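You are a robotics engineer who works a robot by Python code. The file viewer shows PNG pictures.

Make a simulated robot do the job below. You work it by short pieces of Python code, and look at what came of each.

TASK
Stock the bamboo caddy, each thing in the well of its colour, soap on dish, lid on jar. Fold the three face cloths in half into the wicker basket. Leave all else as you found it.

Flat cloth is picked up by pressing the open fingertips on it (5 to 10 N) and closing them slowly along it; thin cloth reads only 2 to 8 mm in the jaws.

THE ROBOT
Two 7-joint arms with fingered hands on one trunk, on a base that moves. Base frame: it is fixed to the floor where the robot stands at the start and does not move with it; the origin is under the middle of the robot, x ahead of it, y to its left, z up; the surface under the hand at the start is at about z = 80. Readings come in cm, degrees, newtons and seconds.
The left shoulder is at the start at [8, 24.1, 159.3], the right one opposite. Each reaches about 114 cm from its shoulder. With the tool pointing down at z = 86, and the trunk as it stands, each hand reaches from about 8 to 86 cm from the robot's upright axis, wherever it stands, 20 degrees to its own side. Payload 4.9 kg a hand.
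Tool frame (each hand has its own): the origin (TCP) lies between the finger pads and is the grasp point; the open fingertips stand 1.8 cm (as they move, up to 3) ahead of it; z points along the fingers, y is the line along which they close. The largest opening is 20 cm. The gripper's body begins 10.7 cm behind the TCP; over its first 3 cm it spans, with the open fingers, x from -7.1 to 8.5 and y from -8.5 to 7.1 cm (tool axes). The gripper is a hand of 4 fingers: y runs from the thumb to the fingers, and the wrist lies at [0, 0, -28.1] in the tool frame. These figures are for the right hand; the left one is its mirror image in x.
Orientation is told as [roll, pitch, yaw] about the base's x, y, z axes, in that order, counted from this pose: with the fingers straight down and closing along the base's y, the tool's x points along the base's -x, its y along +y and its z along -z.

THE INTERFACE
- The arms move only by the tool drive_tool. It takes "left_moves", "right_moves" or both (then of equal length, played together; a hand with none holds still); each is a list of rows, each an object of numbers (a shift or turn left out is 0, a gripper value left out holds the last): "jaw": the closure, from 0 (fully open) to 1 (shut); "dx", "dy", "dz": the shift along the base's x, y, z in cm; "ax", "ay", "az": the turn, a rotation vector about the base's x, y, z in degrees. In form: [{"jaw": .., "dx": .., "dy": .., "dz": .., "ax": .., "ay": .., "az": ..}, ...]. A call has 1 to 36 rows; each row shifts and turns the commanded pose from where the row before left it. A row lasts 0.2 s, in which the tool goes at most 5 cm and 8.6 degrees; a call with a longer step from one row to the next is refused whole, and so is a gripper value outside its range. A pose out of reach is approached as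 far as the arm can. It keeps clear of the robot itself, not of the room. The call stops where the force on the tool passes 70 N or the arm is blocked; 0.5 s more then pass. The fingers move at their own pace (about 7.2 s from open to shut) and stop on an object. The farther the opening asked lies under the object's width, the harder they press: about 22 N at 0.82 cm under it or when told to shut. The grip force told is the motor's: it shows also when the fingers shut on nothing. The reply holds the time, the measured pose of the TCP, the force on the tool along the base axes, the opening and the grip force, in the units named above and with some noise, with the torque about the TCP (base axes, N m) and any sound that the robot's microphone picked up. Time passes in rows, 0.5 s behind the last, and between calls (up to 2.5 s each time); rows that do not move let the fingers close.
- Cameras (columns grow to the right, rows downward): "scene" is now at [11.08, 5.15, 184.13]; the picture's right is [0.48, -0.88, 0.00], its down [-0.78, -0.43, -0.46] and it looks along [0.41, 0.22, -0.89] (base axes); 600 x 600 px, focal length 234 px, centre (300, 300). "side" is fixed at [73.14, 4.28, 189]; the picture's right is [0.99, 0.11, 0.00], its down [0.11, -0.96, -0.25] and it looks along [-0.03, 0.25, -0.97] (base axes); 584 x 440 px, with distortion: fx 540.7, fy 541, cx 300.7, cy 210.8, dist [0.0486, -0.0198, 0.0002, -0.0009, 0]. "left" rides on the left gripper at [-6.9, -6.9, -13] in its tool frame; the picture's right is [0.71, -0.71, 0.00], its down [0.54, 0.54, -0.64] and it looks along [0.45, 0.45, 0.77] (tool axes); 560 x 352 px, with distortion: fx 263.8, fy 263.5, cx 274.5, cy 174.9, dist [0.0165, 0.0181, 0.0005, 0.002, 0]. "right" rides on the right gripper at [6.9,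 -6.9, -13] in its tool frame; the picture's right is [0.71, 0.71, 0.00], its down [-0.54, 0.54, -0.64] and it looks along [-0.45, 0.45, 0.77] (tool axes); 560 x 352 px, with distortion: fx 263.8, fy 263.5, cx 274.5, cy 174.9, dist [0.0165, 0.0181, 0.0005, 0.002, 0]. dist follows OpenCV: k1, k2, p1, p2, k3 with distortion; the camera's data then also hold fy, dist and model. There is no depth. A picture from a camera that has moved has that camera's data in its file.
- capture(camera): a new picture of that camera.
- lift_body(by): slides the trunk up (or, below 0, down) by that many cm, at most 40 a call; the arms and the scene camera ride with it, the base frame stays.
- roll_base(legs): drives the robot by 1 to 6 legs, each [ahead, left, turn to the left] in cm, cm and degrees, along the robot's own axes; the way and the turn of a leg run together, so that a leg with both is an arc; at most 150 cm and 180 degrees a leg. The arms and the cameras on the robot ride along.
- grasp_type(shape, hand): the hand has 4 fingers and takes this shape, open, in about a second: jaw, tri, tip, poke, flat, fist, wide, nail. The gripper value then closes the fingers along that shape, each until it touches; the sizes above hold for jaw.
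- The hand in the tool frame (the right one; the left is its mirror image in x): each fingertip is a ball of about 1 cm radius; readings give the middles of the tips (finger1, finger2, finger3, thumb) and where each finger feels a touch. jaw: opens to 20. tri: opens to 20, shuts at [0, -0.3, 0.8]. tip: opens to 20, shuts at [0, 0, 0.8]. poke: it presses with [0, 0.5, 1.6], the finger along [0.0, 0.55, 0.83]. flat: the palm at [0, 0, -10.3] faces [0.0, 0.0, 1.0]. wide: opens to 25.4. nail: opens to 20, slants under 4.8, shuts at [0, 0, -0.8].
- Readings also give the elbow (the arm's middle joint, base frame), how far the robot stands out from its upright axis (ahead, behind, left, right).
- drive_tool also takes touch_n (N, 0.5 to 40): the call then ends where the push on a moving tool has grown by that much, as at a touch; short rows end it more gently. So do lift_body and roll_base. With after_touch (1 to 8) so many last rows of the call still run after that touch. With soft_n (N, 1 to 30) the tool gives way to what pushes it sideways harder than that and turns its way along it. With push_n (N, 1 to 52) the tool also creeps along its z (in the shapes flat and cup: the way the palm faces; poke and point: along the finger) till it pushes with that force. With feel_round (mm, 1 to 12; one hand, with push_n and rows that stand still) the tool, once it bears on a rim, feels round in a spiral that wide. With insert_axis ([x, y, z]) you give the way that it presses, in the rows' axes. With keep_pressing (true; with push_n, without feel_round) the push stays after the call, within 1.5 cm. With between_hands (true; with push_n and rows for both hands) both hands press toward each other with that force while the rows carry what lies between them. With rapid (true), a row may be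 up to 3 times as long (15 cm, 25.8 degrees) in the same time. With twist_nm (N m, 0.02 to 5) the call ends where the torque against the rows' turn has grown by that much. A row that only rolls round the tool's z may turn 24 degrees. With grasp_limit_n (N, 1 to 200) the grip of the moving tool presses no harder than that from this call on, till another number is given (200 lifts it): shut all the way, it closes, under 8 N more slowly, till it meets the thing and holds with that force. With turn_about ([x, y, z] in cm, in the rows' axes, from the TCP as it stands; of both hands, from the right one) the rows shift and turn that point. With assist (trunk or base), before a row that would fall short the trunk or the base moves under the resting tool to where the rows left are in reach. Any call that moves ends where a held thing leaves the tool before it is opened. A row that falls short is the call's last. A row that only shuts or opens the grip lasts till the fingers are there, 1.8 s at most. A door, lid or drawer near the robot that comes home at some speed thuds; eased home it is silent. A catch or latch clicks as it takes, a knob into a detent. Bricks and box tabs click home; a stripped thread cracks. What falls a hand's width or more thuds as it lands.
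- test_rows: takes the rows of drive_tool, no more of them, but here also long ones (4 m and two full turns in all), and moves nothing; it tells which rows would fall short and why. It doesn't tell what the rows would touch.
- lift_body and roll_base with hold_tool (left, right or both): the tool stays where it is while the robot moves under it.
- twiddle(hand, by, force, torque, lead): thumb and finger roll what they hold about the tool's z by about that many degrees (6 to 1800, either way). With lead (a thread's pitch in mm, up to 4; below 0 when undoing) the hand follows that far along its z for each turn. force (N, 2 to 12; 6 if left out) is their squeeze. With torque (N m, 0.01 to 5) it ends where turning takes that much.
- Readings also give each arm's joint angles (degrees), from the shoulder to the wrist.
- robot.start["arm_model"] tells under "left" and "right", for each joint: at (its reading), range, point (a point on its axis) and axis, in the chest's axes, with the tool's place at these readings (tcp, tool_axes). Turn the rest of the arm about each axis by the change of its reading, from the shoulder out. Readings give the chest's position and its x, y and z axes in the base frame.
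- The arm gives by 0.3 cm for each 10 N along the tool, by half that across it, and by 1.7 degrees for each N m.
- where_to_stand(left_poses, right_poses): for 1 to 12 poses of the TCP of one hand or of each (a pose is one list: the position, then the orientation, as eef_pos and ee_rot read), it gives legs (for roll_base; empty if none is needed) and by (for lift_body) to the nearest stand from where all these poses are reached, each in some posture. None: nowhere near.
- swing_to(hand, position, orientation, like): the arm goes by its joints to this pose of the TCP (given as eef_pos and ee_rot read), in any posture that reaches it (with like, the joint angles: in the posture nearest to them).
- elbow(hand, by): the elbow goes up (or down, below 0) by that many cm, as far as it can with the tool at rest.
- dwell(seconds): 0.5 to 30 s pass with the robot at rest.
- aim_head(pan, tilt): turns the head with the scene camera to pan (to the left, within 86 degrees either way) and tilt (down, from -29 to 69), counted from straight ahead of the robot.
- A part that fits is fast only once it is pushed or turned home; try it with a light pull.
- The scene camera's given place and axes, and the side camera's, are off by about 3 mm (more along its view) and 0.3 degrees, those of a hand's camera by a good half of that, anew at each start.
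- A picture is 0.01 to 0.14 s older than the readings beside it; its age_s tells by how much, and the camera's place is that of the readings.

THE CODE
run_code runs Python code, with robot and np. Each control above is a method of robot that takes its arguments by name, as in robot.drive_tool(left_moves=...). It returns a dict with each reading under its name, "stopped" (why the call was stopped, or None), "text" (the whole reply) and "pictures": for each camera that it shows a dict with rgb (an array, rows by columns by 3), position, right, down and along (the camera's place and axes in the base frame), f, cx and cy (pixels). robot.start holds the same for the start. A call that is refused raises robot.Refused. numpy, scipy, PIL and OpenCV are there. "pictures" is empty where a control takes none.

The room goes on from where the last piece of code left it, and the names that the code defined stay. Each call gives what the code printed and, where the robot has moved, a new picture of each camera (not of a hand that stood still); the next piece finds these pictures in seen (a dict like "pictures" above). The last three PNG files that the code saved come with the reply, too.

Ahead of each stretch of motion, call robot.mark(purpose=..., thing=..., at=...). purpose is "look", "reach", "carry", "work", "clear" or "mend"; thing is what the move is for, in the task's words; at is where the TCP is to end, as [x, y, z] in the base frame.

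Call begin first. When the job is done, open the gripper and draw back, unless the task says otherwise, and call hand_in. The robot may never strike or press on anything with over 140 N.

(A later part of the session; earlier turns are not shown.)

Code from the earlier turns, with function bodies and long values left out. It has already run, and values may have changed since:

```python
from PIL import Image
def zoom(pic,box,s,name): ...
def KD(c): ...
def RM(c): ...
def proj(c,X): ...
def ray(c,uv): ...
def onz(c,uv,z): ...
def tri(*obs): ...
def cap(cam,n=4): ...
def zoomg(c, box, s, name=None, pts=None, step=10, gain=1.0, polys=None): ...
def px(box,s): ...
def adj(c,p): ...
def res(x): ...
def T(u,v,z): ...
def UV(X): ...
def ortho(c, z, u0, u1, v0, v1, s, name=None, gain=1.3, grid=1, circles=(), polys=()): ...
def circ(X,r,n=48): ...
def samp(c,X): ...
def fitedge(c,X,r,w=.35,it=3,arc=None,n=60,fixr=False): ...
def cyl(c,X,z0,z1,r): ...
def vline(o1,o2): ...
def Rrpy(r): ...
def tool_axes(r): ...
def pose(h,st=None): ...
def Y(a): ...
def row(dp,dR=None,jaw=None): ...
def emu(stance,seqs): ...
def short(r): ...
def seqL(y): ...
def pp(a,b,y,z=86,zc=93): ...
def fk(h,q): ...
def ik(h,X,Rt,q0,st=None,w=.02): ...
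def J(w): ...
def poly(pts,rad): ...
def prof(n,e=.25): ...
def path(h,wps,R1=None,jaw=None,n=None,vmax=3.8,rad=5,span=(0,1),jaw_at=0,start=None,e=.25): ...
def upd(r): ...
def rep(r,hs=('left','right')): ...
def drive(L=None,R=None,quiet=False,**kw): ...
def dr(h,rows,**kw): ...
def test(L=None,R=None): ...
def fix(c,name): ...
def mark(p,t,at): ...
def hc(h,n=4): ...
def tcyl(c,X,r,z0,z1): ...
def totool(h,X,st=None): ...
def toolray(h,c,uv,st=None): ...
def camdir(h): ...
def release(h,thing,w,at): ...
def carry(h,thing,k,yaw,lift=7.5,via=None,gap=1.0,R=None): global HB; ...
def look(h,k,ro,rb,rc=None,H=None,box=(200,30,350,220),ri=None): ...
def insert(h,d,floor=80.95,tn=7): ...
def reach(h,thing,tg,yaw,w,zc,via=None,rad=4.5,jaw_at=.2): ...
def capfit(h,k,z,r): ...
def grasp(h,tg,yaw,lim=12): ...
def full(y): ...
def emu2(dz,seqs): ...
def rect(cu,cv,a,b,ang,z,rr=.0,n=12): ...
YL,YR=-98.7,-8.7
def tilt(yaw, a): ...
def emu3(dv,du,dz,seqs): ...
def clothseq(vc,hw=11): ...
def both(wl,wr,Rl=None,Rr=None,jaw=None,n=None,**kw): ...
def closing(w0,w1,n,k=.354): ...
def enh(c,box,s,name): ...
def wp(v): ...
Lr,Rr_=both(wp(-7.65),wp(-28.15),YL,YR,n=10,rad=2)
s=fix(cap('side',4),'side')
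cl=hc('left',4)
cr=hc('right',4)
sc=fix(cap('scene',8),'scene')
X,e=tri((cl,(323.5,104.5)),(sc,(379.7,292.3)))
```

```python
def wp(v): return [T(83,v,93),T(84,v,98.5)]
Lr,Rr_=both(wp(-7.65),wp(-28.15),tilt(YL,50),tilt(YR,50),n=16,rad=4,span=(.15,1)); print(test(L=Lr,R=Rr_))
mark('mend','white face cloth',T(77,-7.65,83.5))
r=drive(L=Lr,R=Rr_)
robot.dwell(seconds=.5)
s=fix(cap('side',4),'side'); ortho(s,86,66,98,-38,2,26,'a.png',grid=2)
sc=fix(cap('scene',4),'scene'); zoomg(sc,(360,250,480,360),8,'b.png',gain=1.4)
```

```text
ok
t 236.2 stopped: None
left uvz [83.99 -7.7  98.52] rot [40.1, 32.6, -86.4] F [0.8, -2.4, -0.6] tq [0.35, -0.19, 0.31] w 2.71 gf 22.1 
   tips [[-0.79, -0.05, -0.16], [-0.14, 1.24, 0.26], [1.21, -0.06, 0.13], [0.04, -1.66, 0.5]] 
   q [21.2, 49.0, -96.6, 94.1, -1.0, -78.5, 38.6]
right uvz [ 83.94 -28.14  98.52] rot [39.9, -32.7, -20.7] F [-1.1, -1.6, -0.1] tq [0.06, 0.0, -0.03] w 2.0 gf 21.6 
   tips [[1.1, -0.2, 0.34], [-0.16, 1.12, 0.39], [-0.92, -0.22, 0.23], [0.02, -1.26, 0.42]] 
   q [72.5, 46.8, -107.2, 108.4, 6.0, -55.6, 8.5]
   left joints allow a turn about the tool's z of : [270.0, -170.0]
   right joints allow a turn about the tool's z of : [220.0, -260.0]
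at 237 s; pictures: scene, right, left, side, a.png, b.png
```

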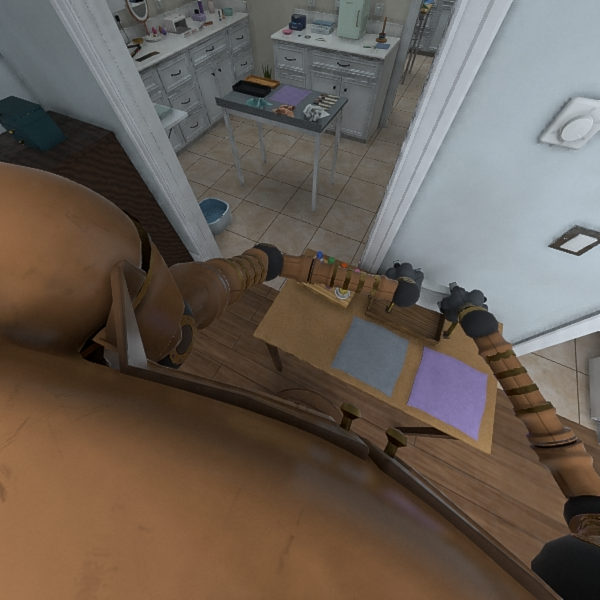

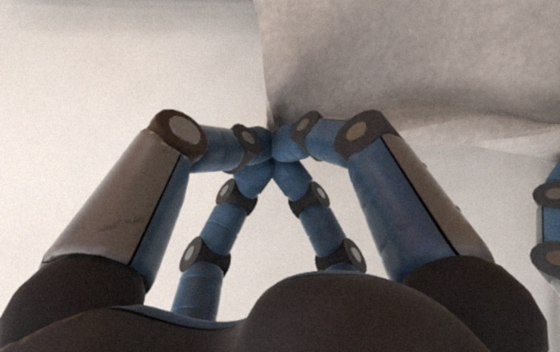

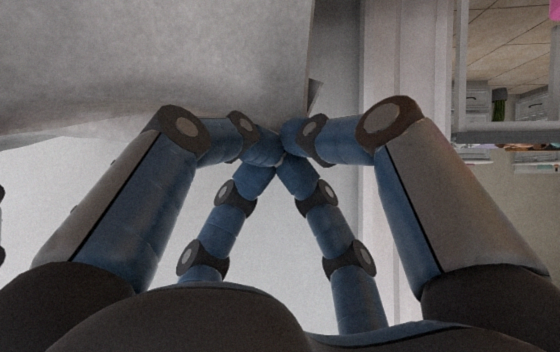

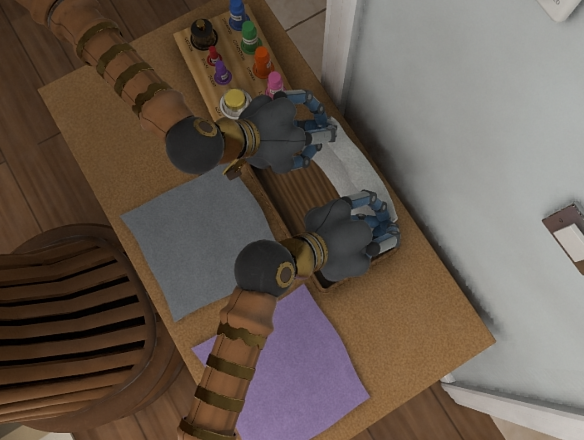

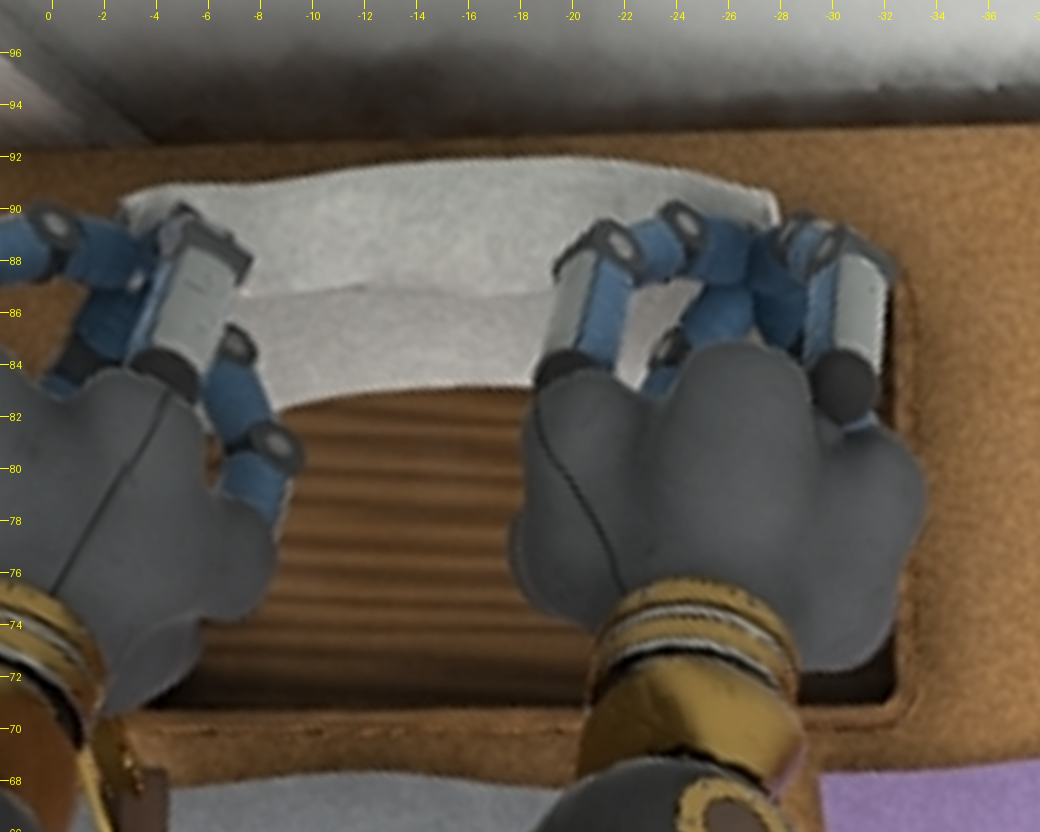

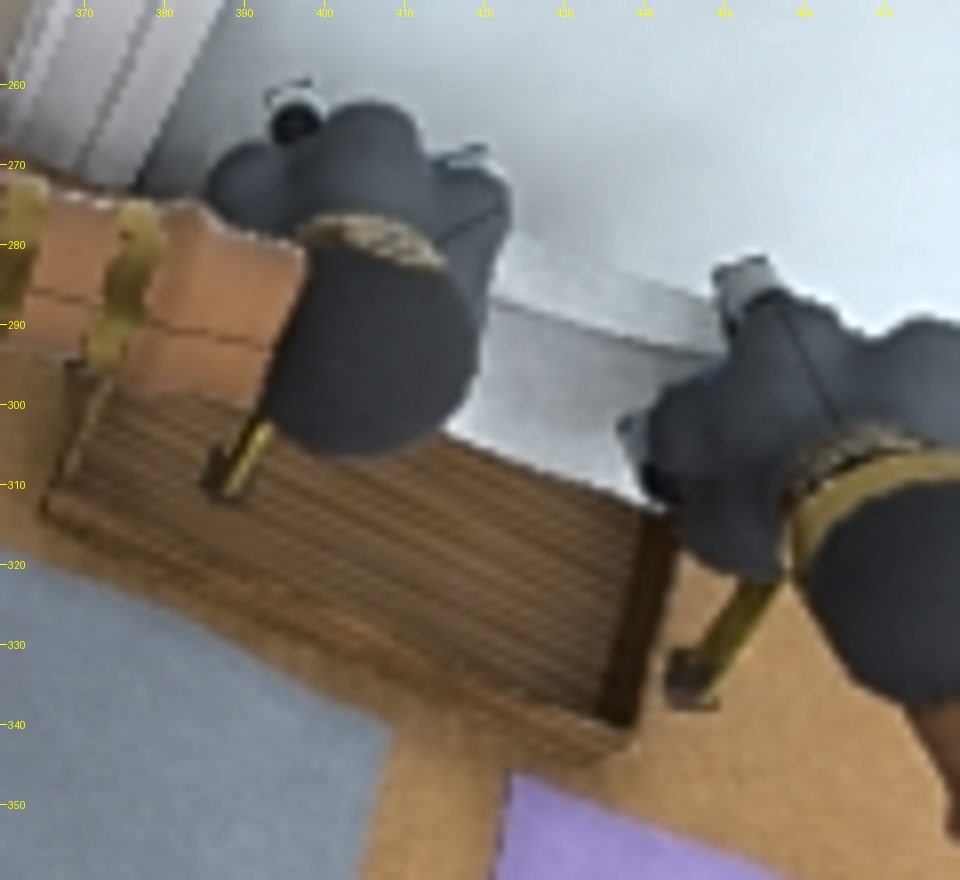

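```python
cl=hc('left',4); cr=hc('right',4)
def opx(c,u,v,z): return proj(c,T(u,v,z))[0]
X,e=tri((cl,(323,82.5)),(s,opx(s,90.2,-2.75,86))); print('far left',UV(X),e,np.linalg.norm(X-pose('left')[0]))
for uv in [(425,305),(433,309),(440,312)]:
    print([UV(onz(sc,uv,z)).round(1).tolist() for z in (84,85,86,87)])
zoomg(cl,(0,0,360,200),3.4,'a.png',gain=1.7,step=20)
zoomg(cr,(200,0,560,200),3.4,'b.png',gain=1.2,step=20)
zoomg(s,(290,100,420,250),7,'c.png',gain=1.3)
```

```text
far left [88.49 -4.54 92.17] [array([-5.1, -1.7]), array([-1.1, -1.8])] 8.396590497889934
[[85.3, -23.7, 84.0], [84.5, -23.5, 85.0], [83.8, -23.2, 86.0], [83.1, -22.9, 87.0]]
[[84.9, -27.3, 84.0], [84.2, -27.0, 85.0], [83.5, -26.6, 86.0], [82.8, -26.3, 87.0]]
[[84.9, -30.3, 84.0], [84.2, -29.9, 85.0], [83.5, -29.6, 86.0], [82.7, -29.2, 87.0]]
at 237 s; pictures: a.png, b.png, c.png
```

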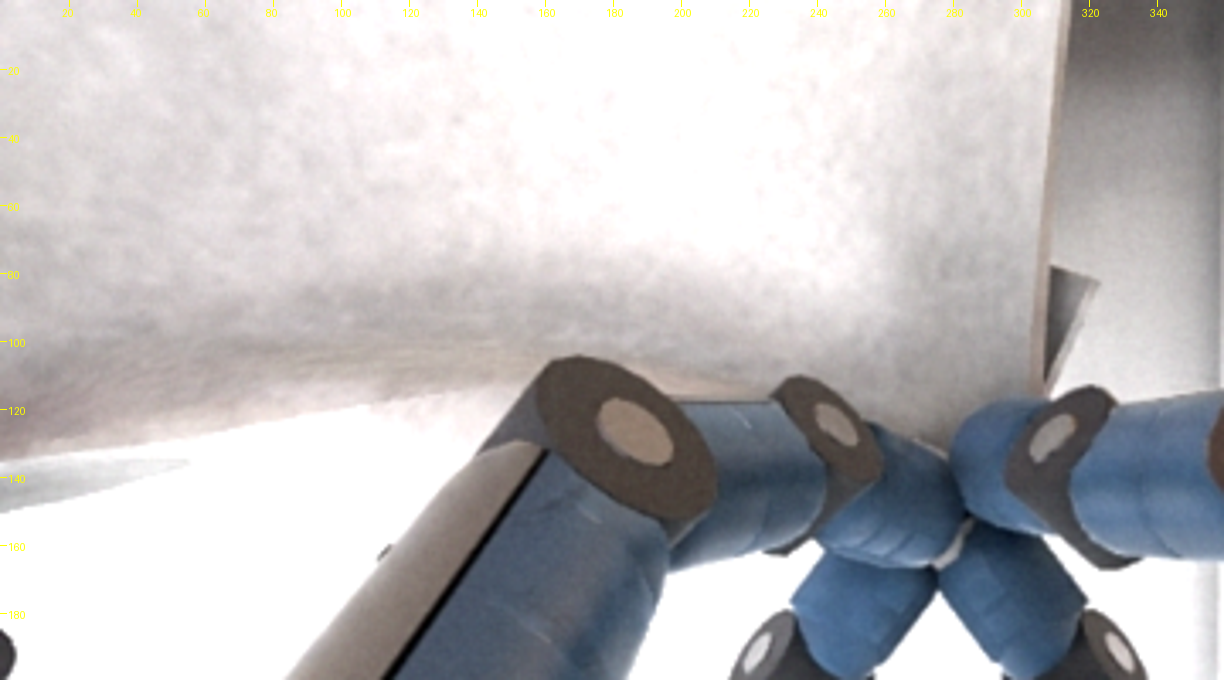

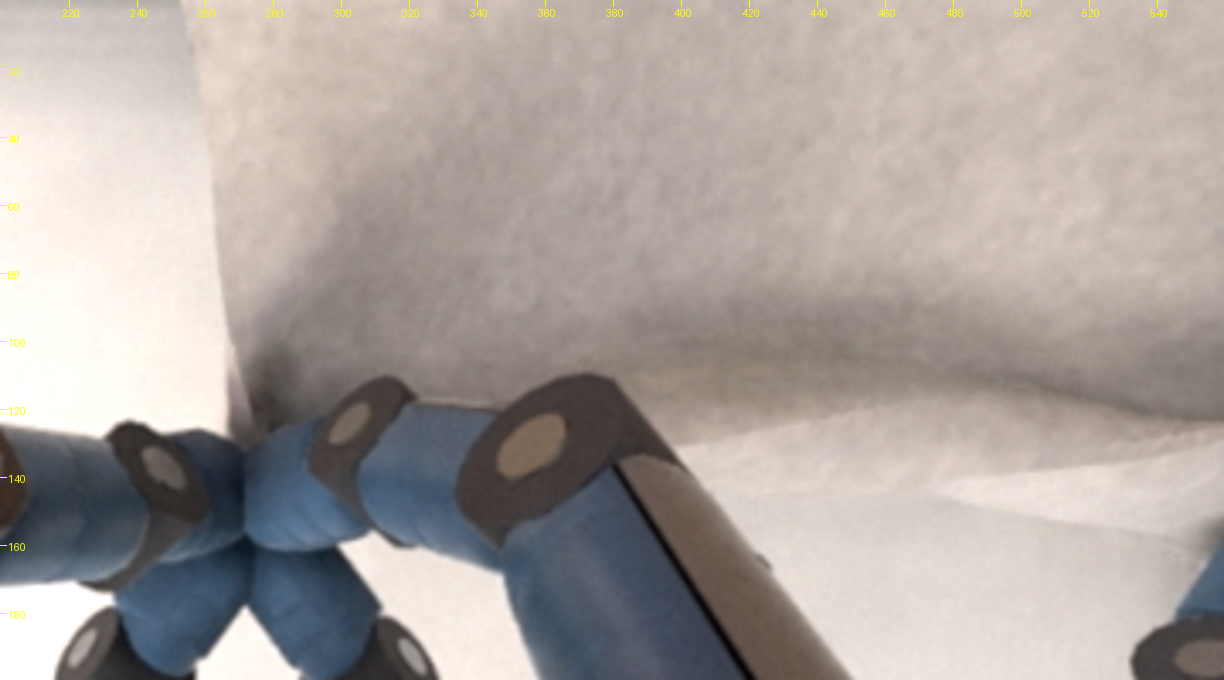

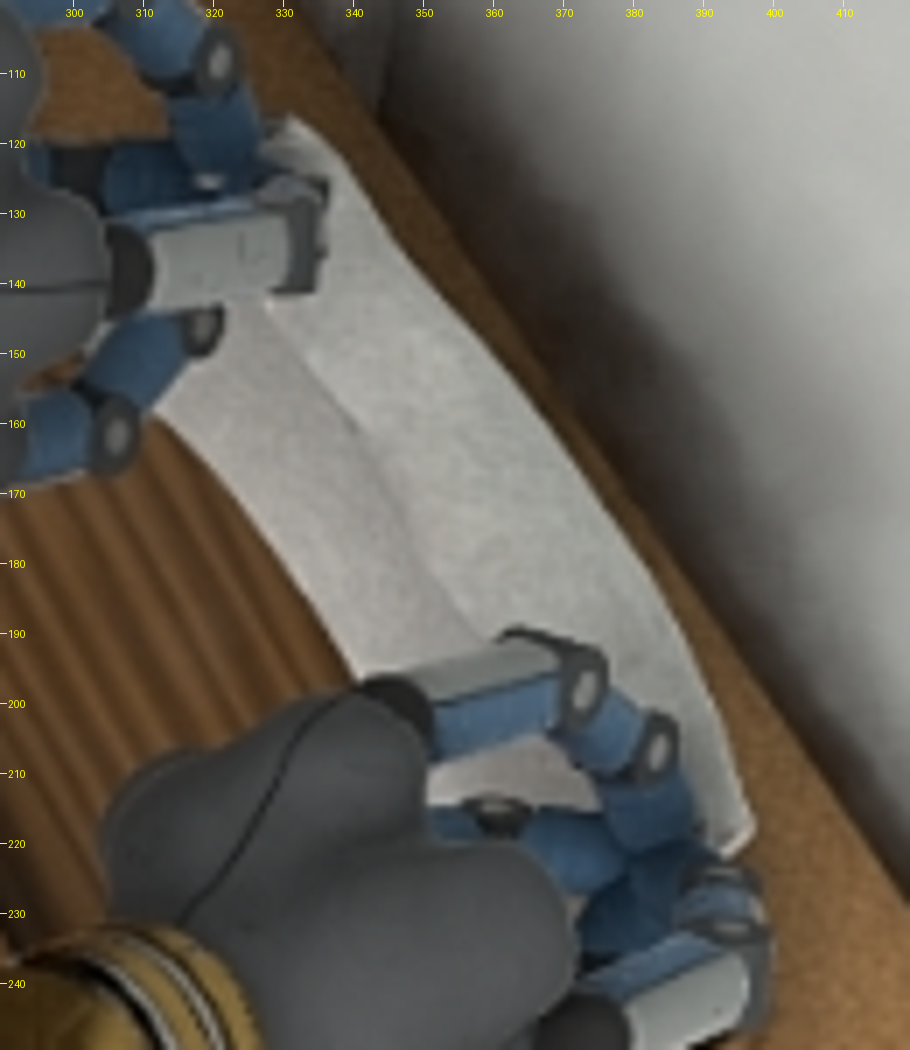

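```python
def wp(v): return [T(92.3,v,100),T(92.3,v,94.2),T(89,v,92.2)]
Lr,Rr_=both(wp(-7.5),wp(-27.8),tilt(YL,45),tilt(YR,45),n=16,rad=[2.5,1.5],span=(.7,1)); print(test(L=Lr,R=Rr_))
r=drive(L=Lr,R=Rr_)
s=fix(cap('side',4),'side'); ortho(s,84.6,66,98,-38,2,26,'a.png',grid=2)
sc=fix(cap('scene',4),'scene'); zoomg(sc,(360,250,480,360),8,'b.png',gain=1.4)
```

```text
ok
t 240.8 stopped: None
left uvz [89.01 -7.45 92.25] rot [35.5, 30.2, -88.8] F [1.1, 0.1, -1.2] tq [0.06, -0.11, 0.09] w 2.55 gf 21.8 
   tips [[-0.79, -0.04, 0.1], [-0.14, 1.24, 0.26], [1.21, -0.06, 0.13], [0.04, -1.66, 0.5]] 
   q [16.0, 49.1, -92.7, 79.0, 4.3, -68.0, 36.2]
right uvz [ 89.06 -27.83  92.17] rot [35.7, -30.1, -19.0] F [-1.1, 0.7, 0.5] tq [-0.31, 0.12, -0.32] w 2.0 gf 22.4 
   tips [[1.1, -0.2, 0.34], [-0.08, 1.1, 0.41], [-0.92, -0.22, 0.23], [0.02, -1.26, 0.42]] 
   q [61.7, 46.1, -101.3, 93.3, 10.6, -50.9, 7.4]
   left joints allow a turn about the tool's z of : [260.0, -170.0]
   right joints allow a turn about the tool's z of : [210.0, -250.0]
at 241 s; pictures: scene, right, left, side, a.png, b.png
```

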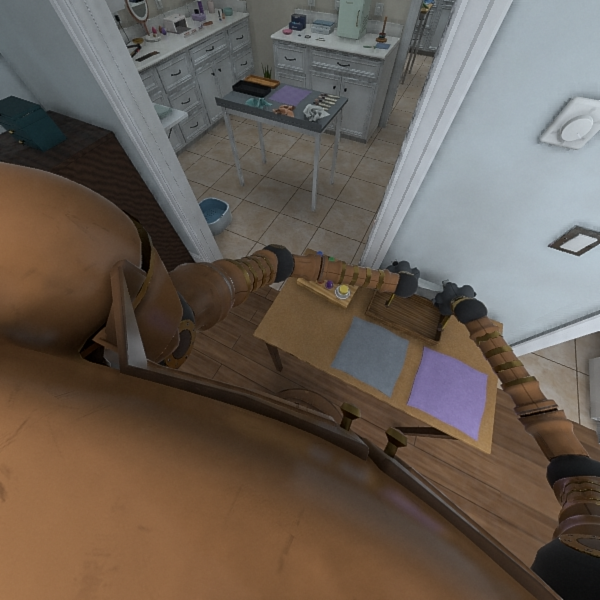

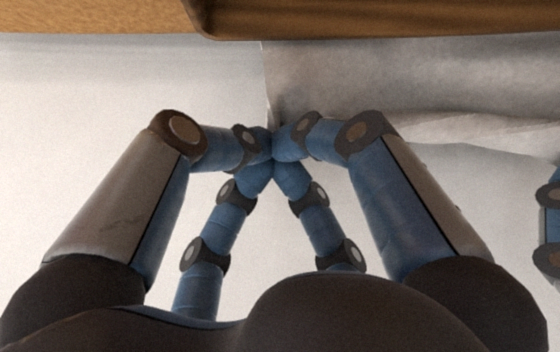

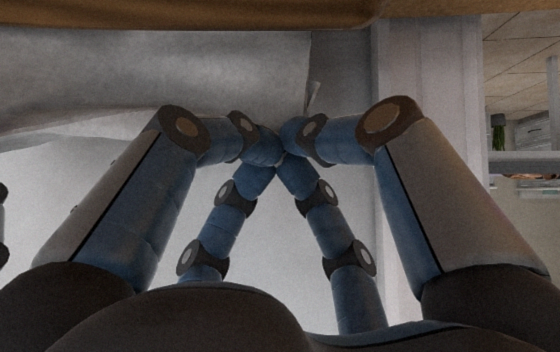

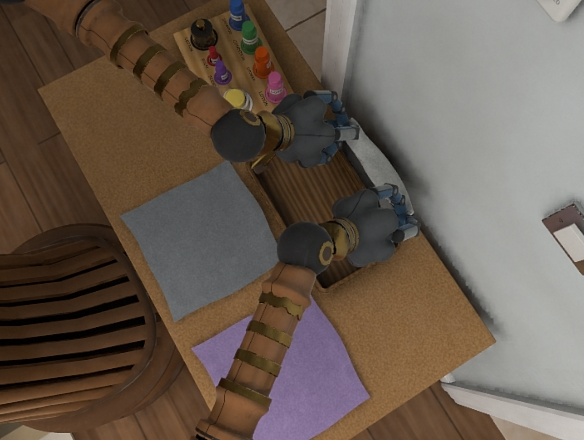

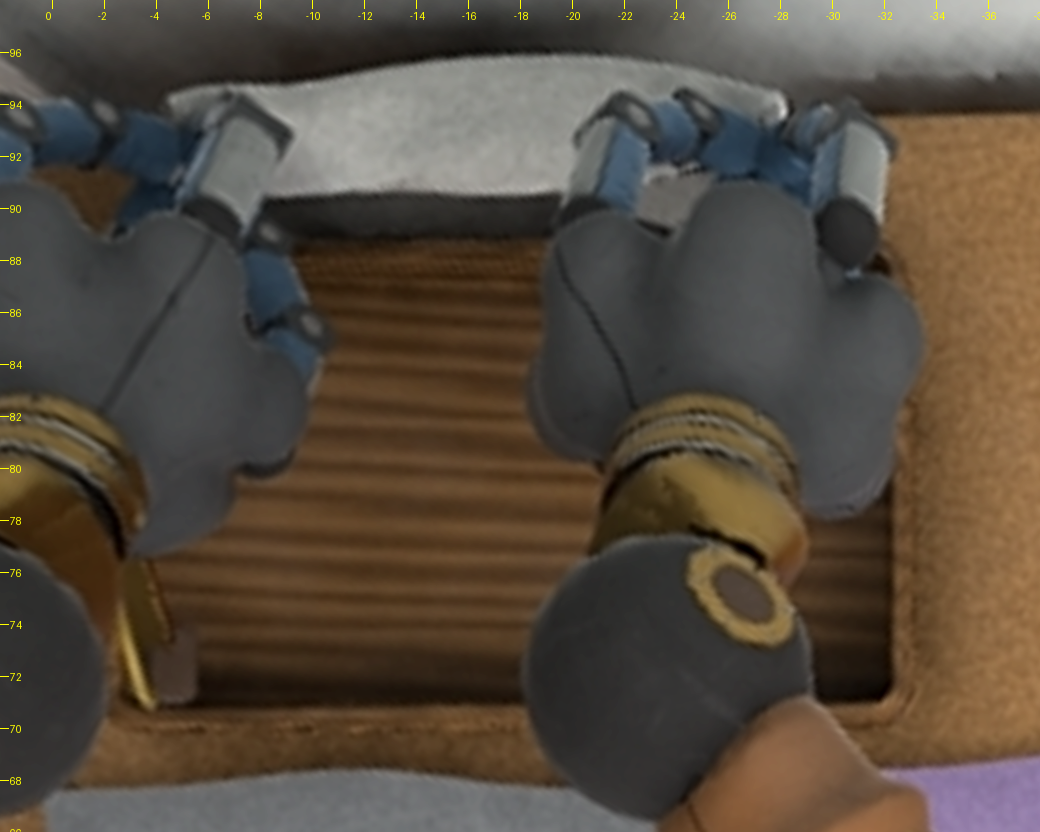

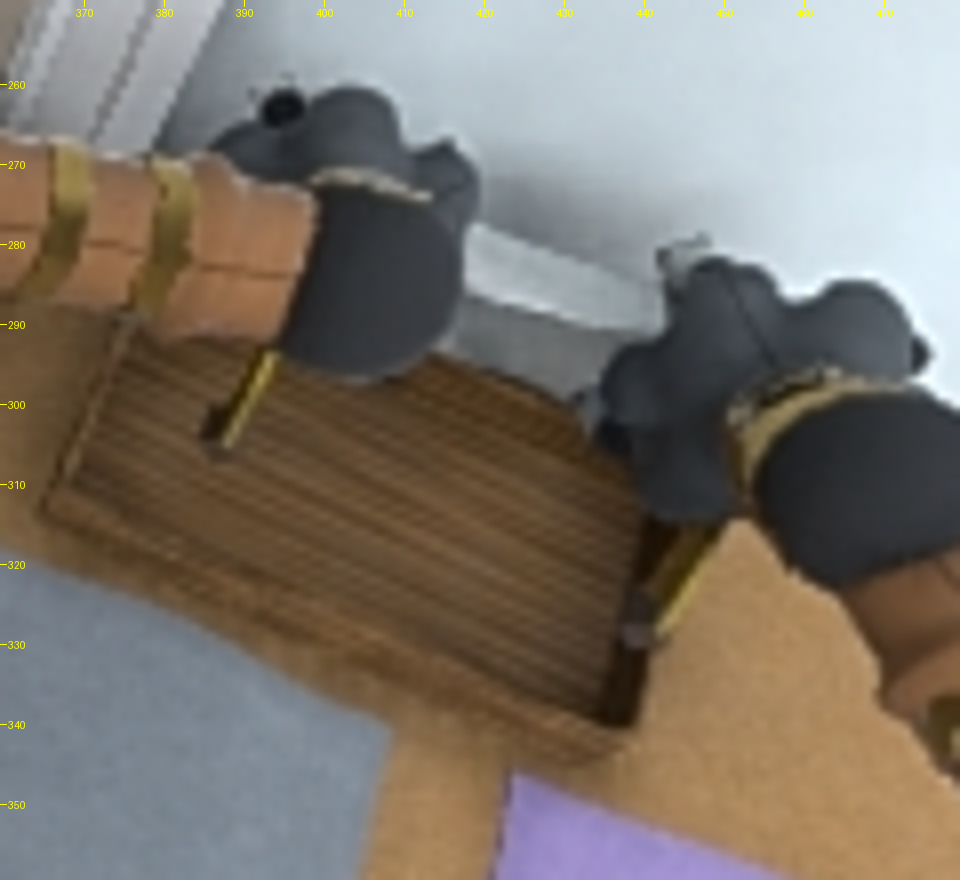

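```python
def wp(v): return [T(84,v,87.6),T(81,v,84.7),T(78.5,v,83.8)]
Lr,Rr_=both(wp(-7.65),wp(-27.6),tilt(YL,20),tilt(YR,20),n=14,rad=2); print(test(L=Lr,R=Rr_))
r=drive(L=Lr,R=Rr_)
def views(z=82,name='a.png'):
    global s,sc,cl,cr
    s=fix(cap('side',4),'side'); ortho(s,z,66,94,-38,2,26,name,grid=2)
    sc=fix(cap('scene',6),'scene'); zoomg(sc,(355,260,465,360),9,'b.png',gain=1.3)
    cl=hc('left',3); cr=hc('right',3)
    im=Image.new('RGB',(1280,660)); im.paste(zoomg(cr,(160,20,373,240),3,step=20,gain=1.3),(0,0)); im.paste(zoomg(cl,(180,20,393,240),3,step=20,gain=1.3),(640,0)); im.save('c.png')
views(83)
```

```text
ok
t 242.5 stopped: stopped in row 6 (right hand): the held thing left the tool; the commanded pose is now the measured one
left uvz [85.29 -7.55 88.78] rot [27.0, 24.5, -92.8] F [1.2, 0.6, -0.8] tq [-0.04, 0.09, 0.06] w 2.55 gf 22.0 
   tips [[-0.75, -0.09, -0.01], [-0.14, 1.24, 0.26], [1.21, -0.06, 0.13], [0.04, -1.66, 0.5]] 
   q [15.8, 47.8, -91.5, 78.6, 13.1, -69.7, 31.7]
right uvz [ 85.26 -27.68  88.77] rot [27.0, -24.2, -14.7] F [-0.7, 1.3, 0.8] tq [-0.42, 0.0, -0.29] w 1.54 gf 0.1 
   tips [[2.0, -0.03, 0.79], [-0.09, 1.89, 0.75], [-1.97, 0.07, 0.82], [-0.05, -1.51, 0.76]] 
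   q [61.1, 48.5, -103.8, 93.2, 20.3, -55.8, 5.0]
   left joints allow a turn about the tool's z of : [250.0, -170.0]
   right joints allow a turn about the tool's z of : [210.0, -240.0]
   stopped in row 6 (right hand) : the held thing left the tool; the commanded pose is now the measured one
at 244 s; pictures: scene, right, left, side, a.png, b.png, c.png
```

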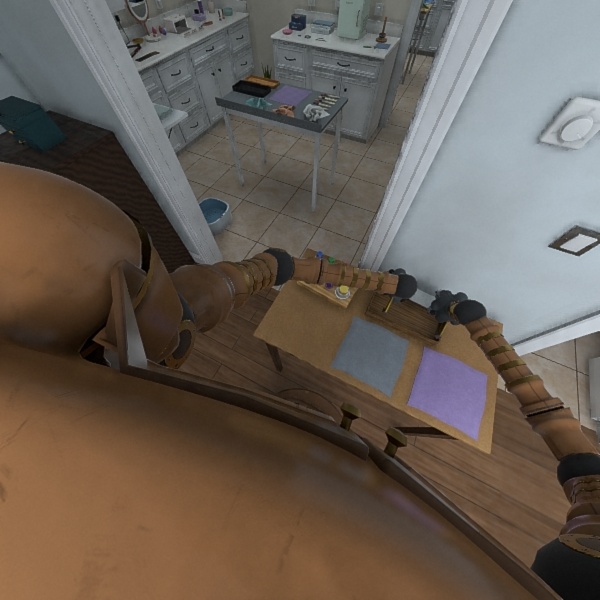

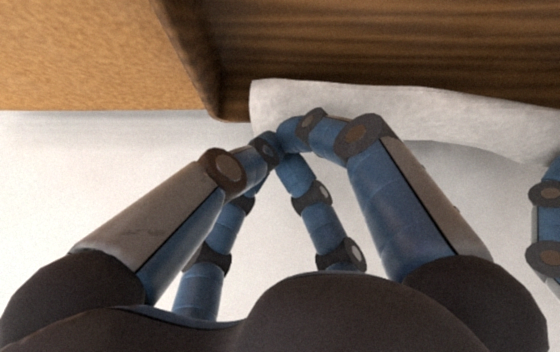

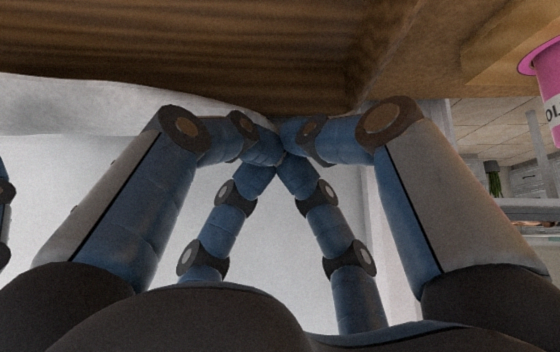

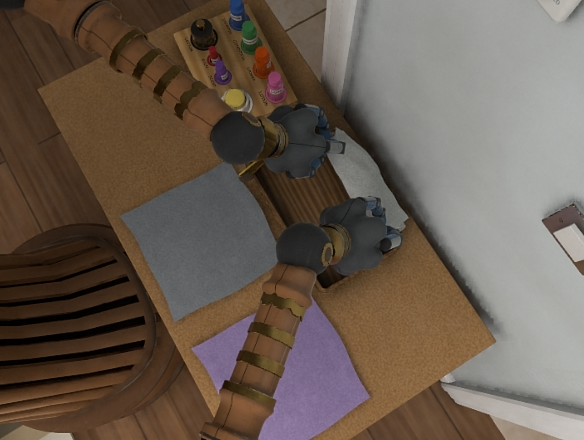

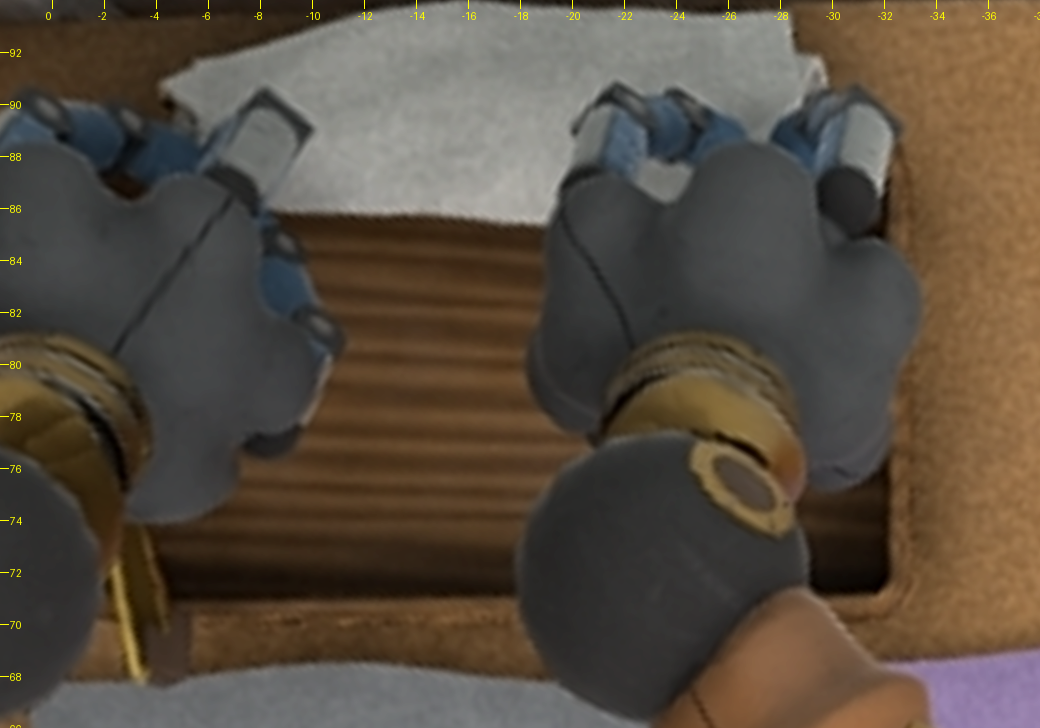

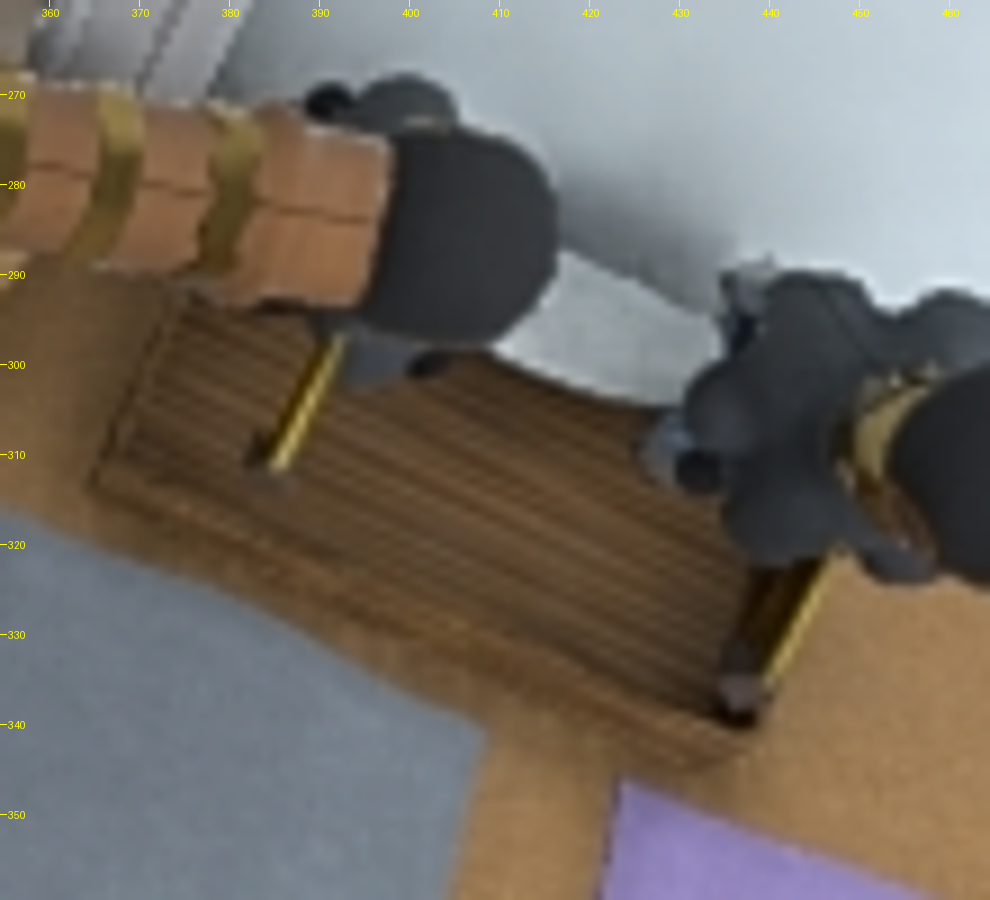

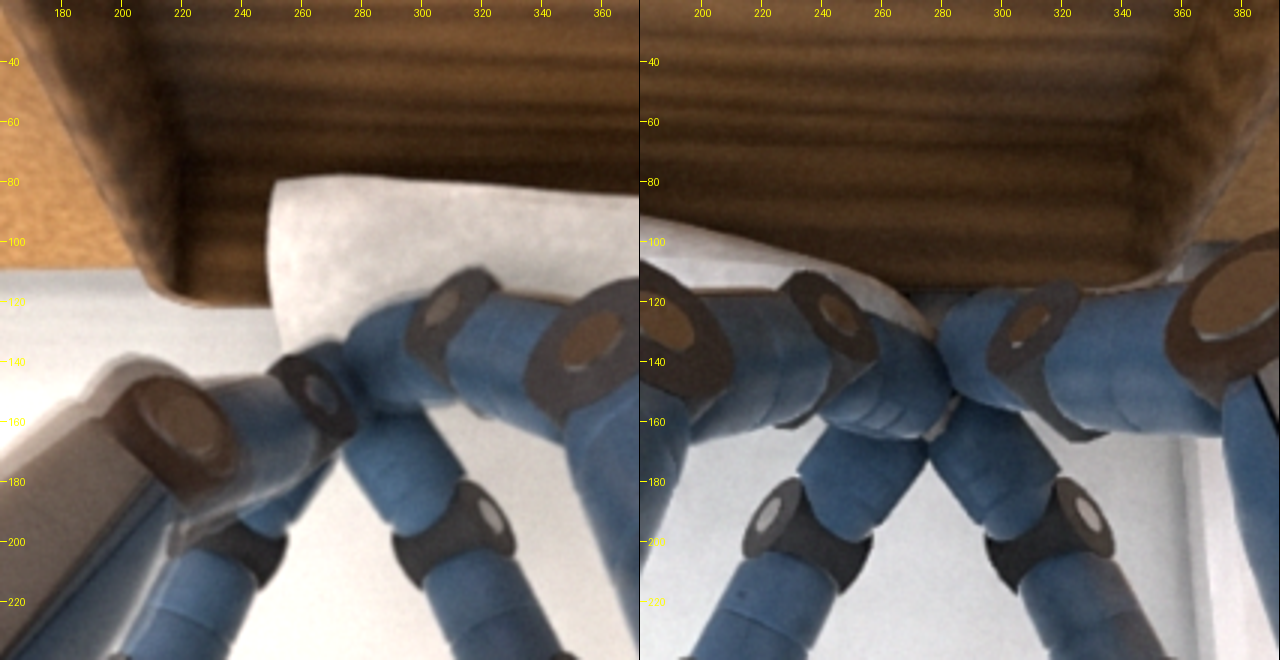

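```python
Lr,Rr_=both([T(81.5,-7.8,85),T(79,-7.9,83.8)],[T(82,-26.5,90.5),T(80,-26,91)],tilt(YL,20),tilt(YR,15),n=14,rad=2)
for x in Rr_: x['jaw']=J(8)
print(test(L=Lr,R=Rr_))
mark('mend','white face cloth',T(79,-7.9,83.8))
r=drive(L=Lr,R=Rr_)
views(83)
```

```text
ok
t 247.3 stopped: None
left uvz [79.02 -7.92 83.82] rot [14.8, 14.1, -96.8] F [0.3, 0.9, -0.5] tq [-0.17, -0.11, -0.09] w 2.51 gf 21.8 
   tips [[-0.75, -0.09, -0.01], [-0.14, 1.24, 0.26], [1.21, -0.06, 0.13], [0.04, -1.66, 0.5]] 
   q [14.4, 46.0, -89.3, 75.7, 27.3, -72.5, 25.1]
right uvz [ 80.   -26.01  91.04] rot [10.9, -10.6, -9.4] F [-2.6, 0.8, -0.5] tq [-0.19, -0.49, -0.18] w 7.96 gf 0.1 
   tips [[4.86, 0.04, 0.77], [-0.02, 4.89, 0.84], [-4.92, -0.03, 0.86], [0.0, -4.91, 0.82]] 
   q [54.8, 54.9, -99.6, 94.4, 43.1, -73.7, 0.3]
   left joints allow a turn about the tool's z of : [230.0, -170.0]
   right joints allow a turn about the tool's z of : [210.0, -210.0]
at 247 s; pictures: scene, right, left, side, a.png, b.png, c.png
```

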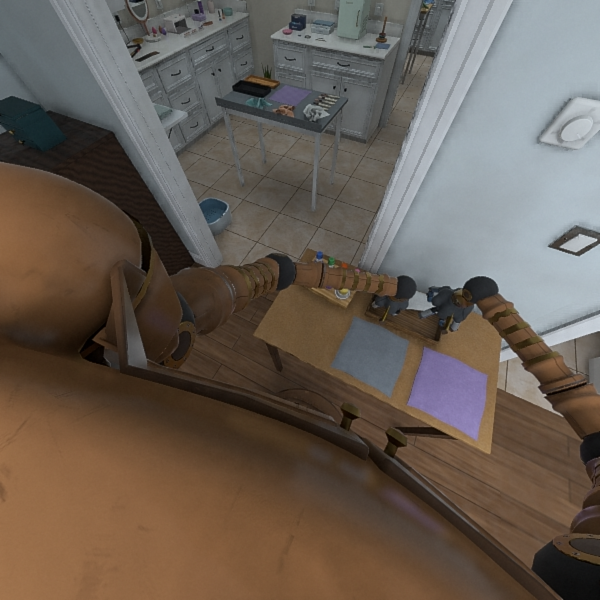

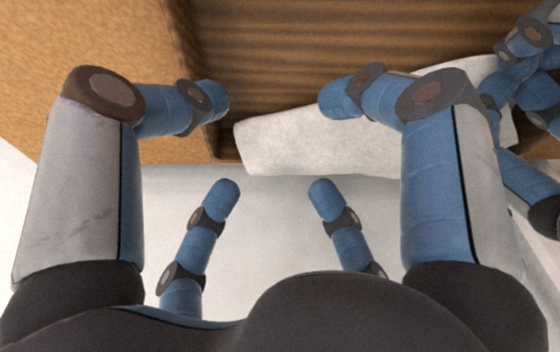

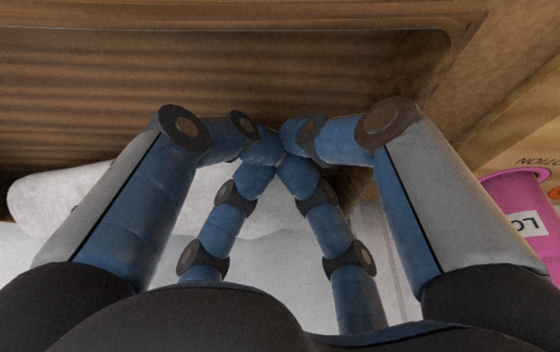

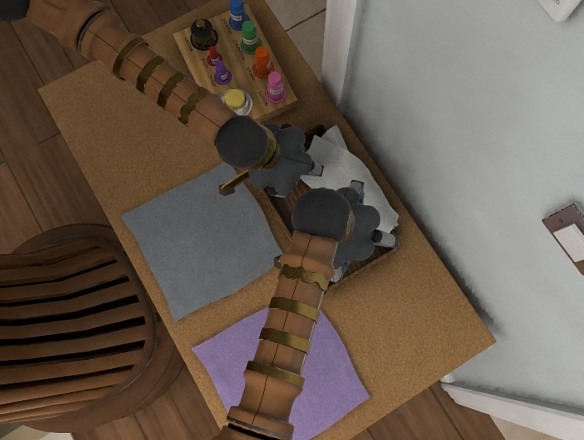

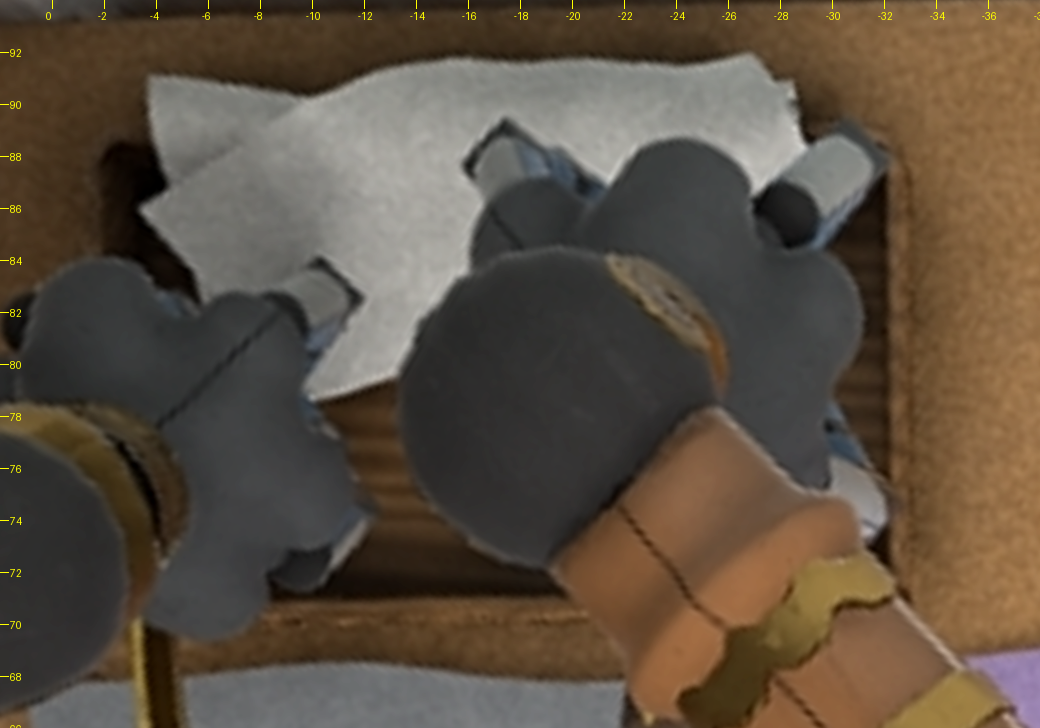

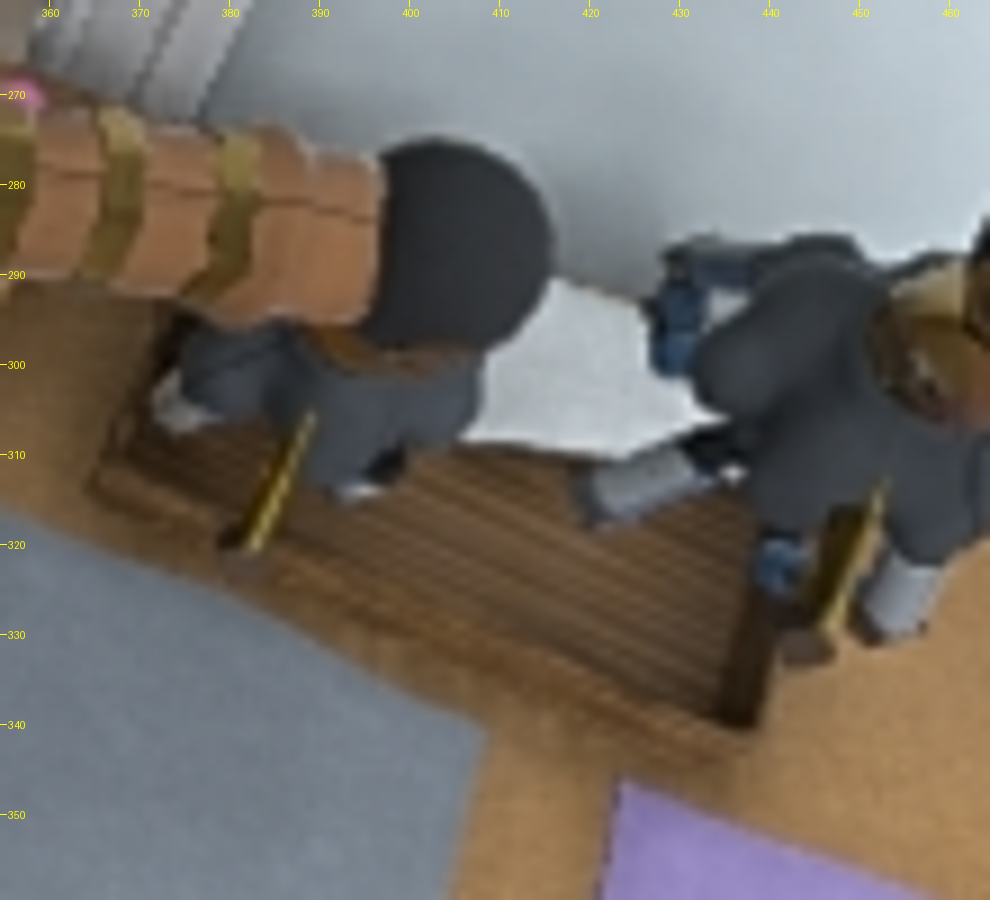

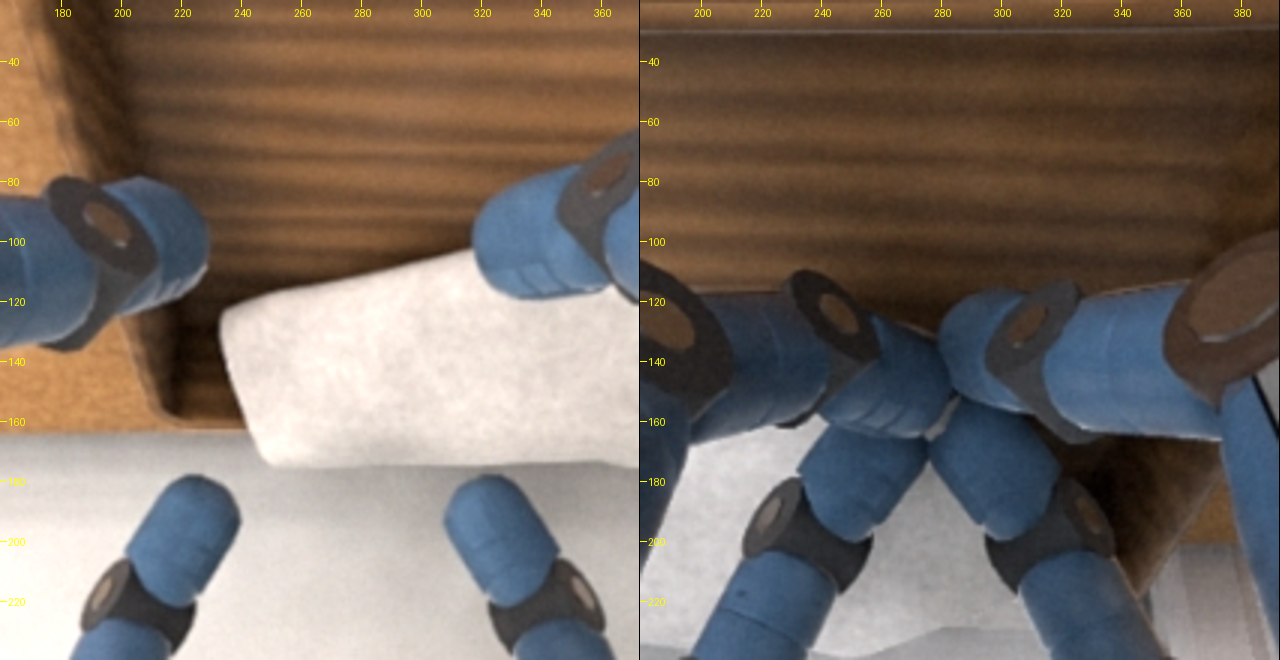

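```python
X,e=tri((cr,(233,126)),(cl,(7,203))); print(UV(X),e)
X,e=tri((cr,(249,174)),(cl,(20,225))); print(UV(X),e)
for uv in [(236,121),(260,116),(300,106),(318,102)]:
    print([UV(onz(cr,uv,z)).round(1).tolist() for z in (81,82,83)])
for uv in [(20,178),(40,172),(80,167)]:
    print([UV(onz(cl,uv,z)).round(1).tolist() for z in (81,82,83)])
zoomg(cl,(0,120,400,280),3.3,'a.png',gain=1.5,step=20)
zoomg(cr,(200,20,560,200),3.6,'b.png',gain=1.1,step=20)
```

```text
[ 85.22 -29.77  83.63] [array([2.7, 5.7]), array([-5.5, -6. ])]
[ 87.52 -28.82  85.95] [array([-2.7, -8.1]), array([4.4, 9.2])]
[[86.4, -30.1, 81.0], [85.4, -29.9, 82.0], [84.5, -29.7, 83.0]]
[[85.7, -27.6, 81.0], [84.8, -27.5, 82.0], [83.8, -27.4, 83.0]]
[[84.4, -23.6, 81.0], [83.5, -23.7, 82.0], [82.7, -23.9, 83.0]]
[[83.9, -21.9, 81.0], [83.0, -22.1, 82.0], [82.2, -22.4, 83.0]]
[[86.9, -31.0, 81.0], [85.0, -29.0, 82.0], [83.2, -27.1, 83.0]]
[[85.8, -28.5, 81.0], [84.0, -26.7, 82.0], [82.3, -25.0, 83.0]]
[[84.9, -24.6, 81.0], [83.2, -23.2, 82.0], [81.5, -21.7, 83.0]]
at 247 s; pictures: a.png, b.png
```

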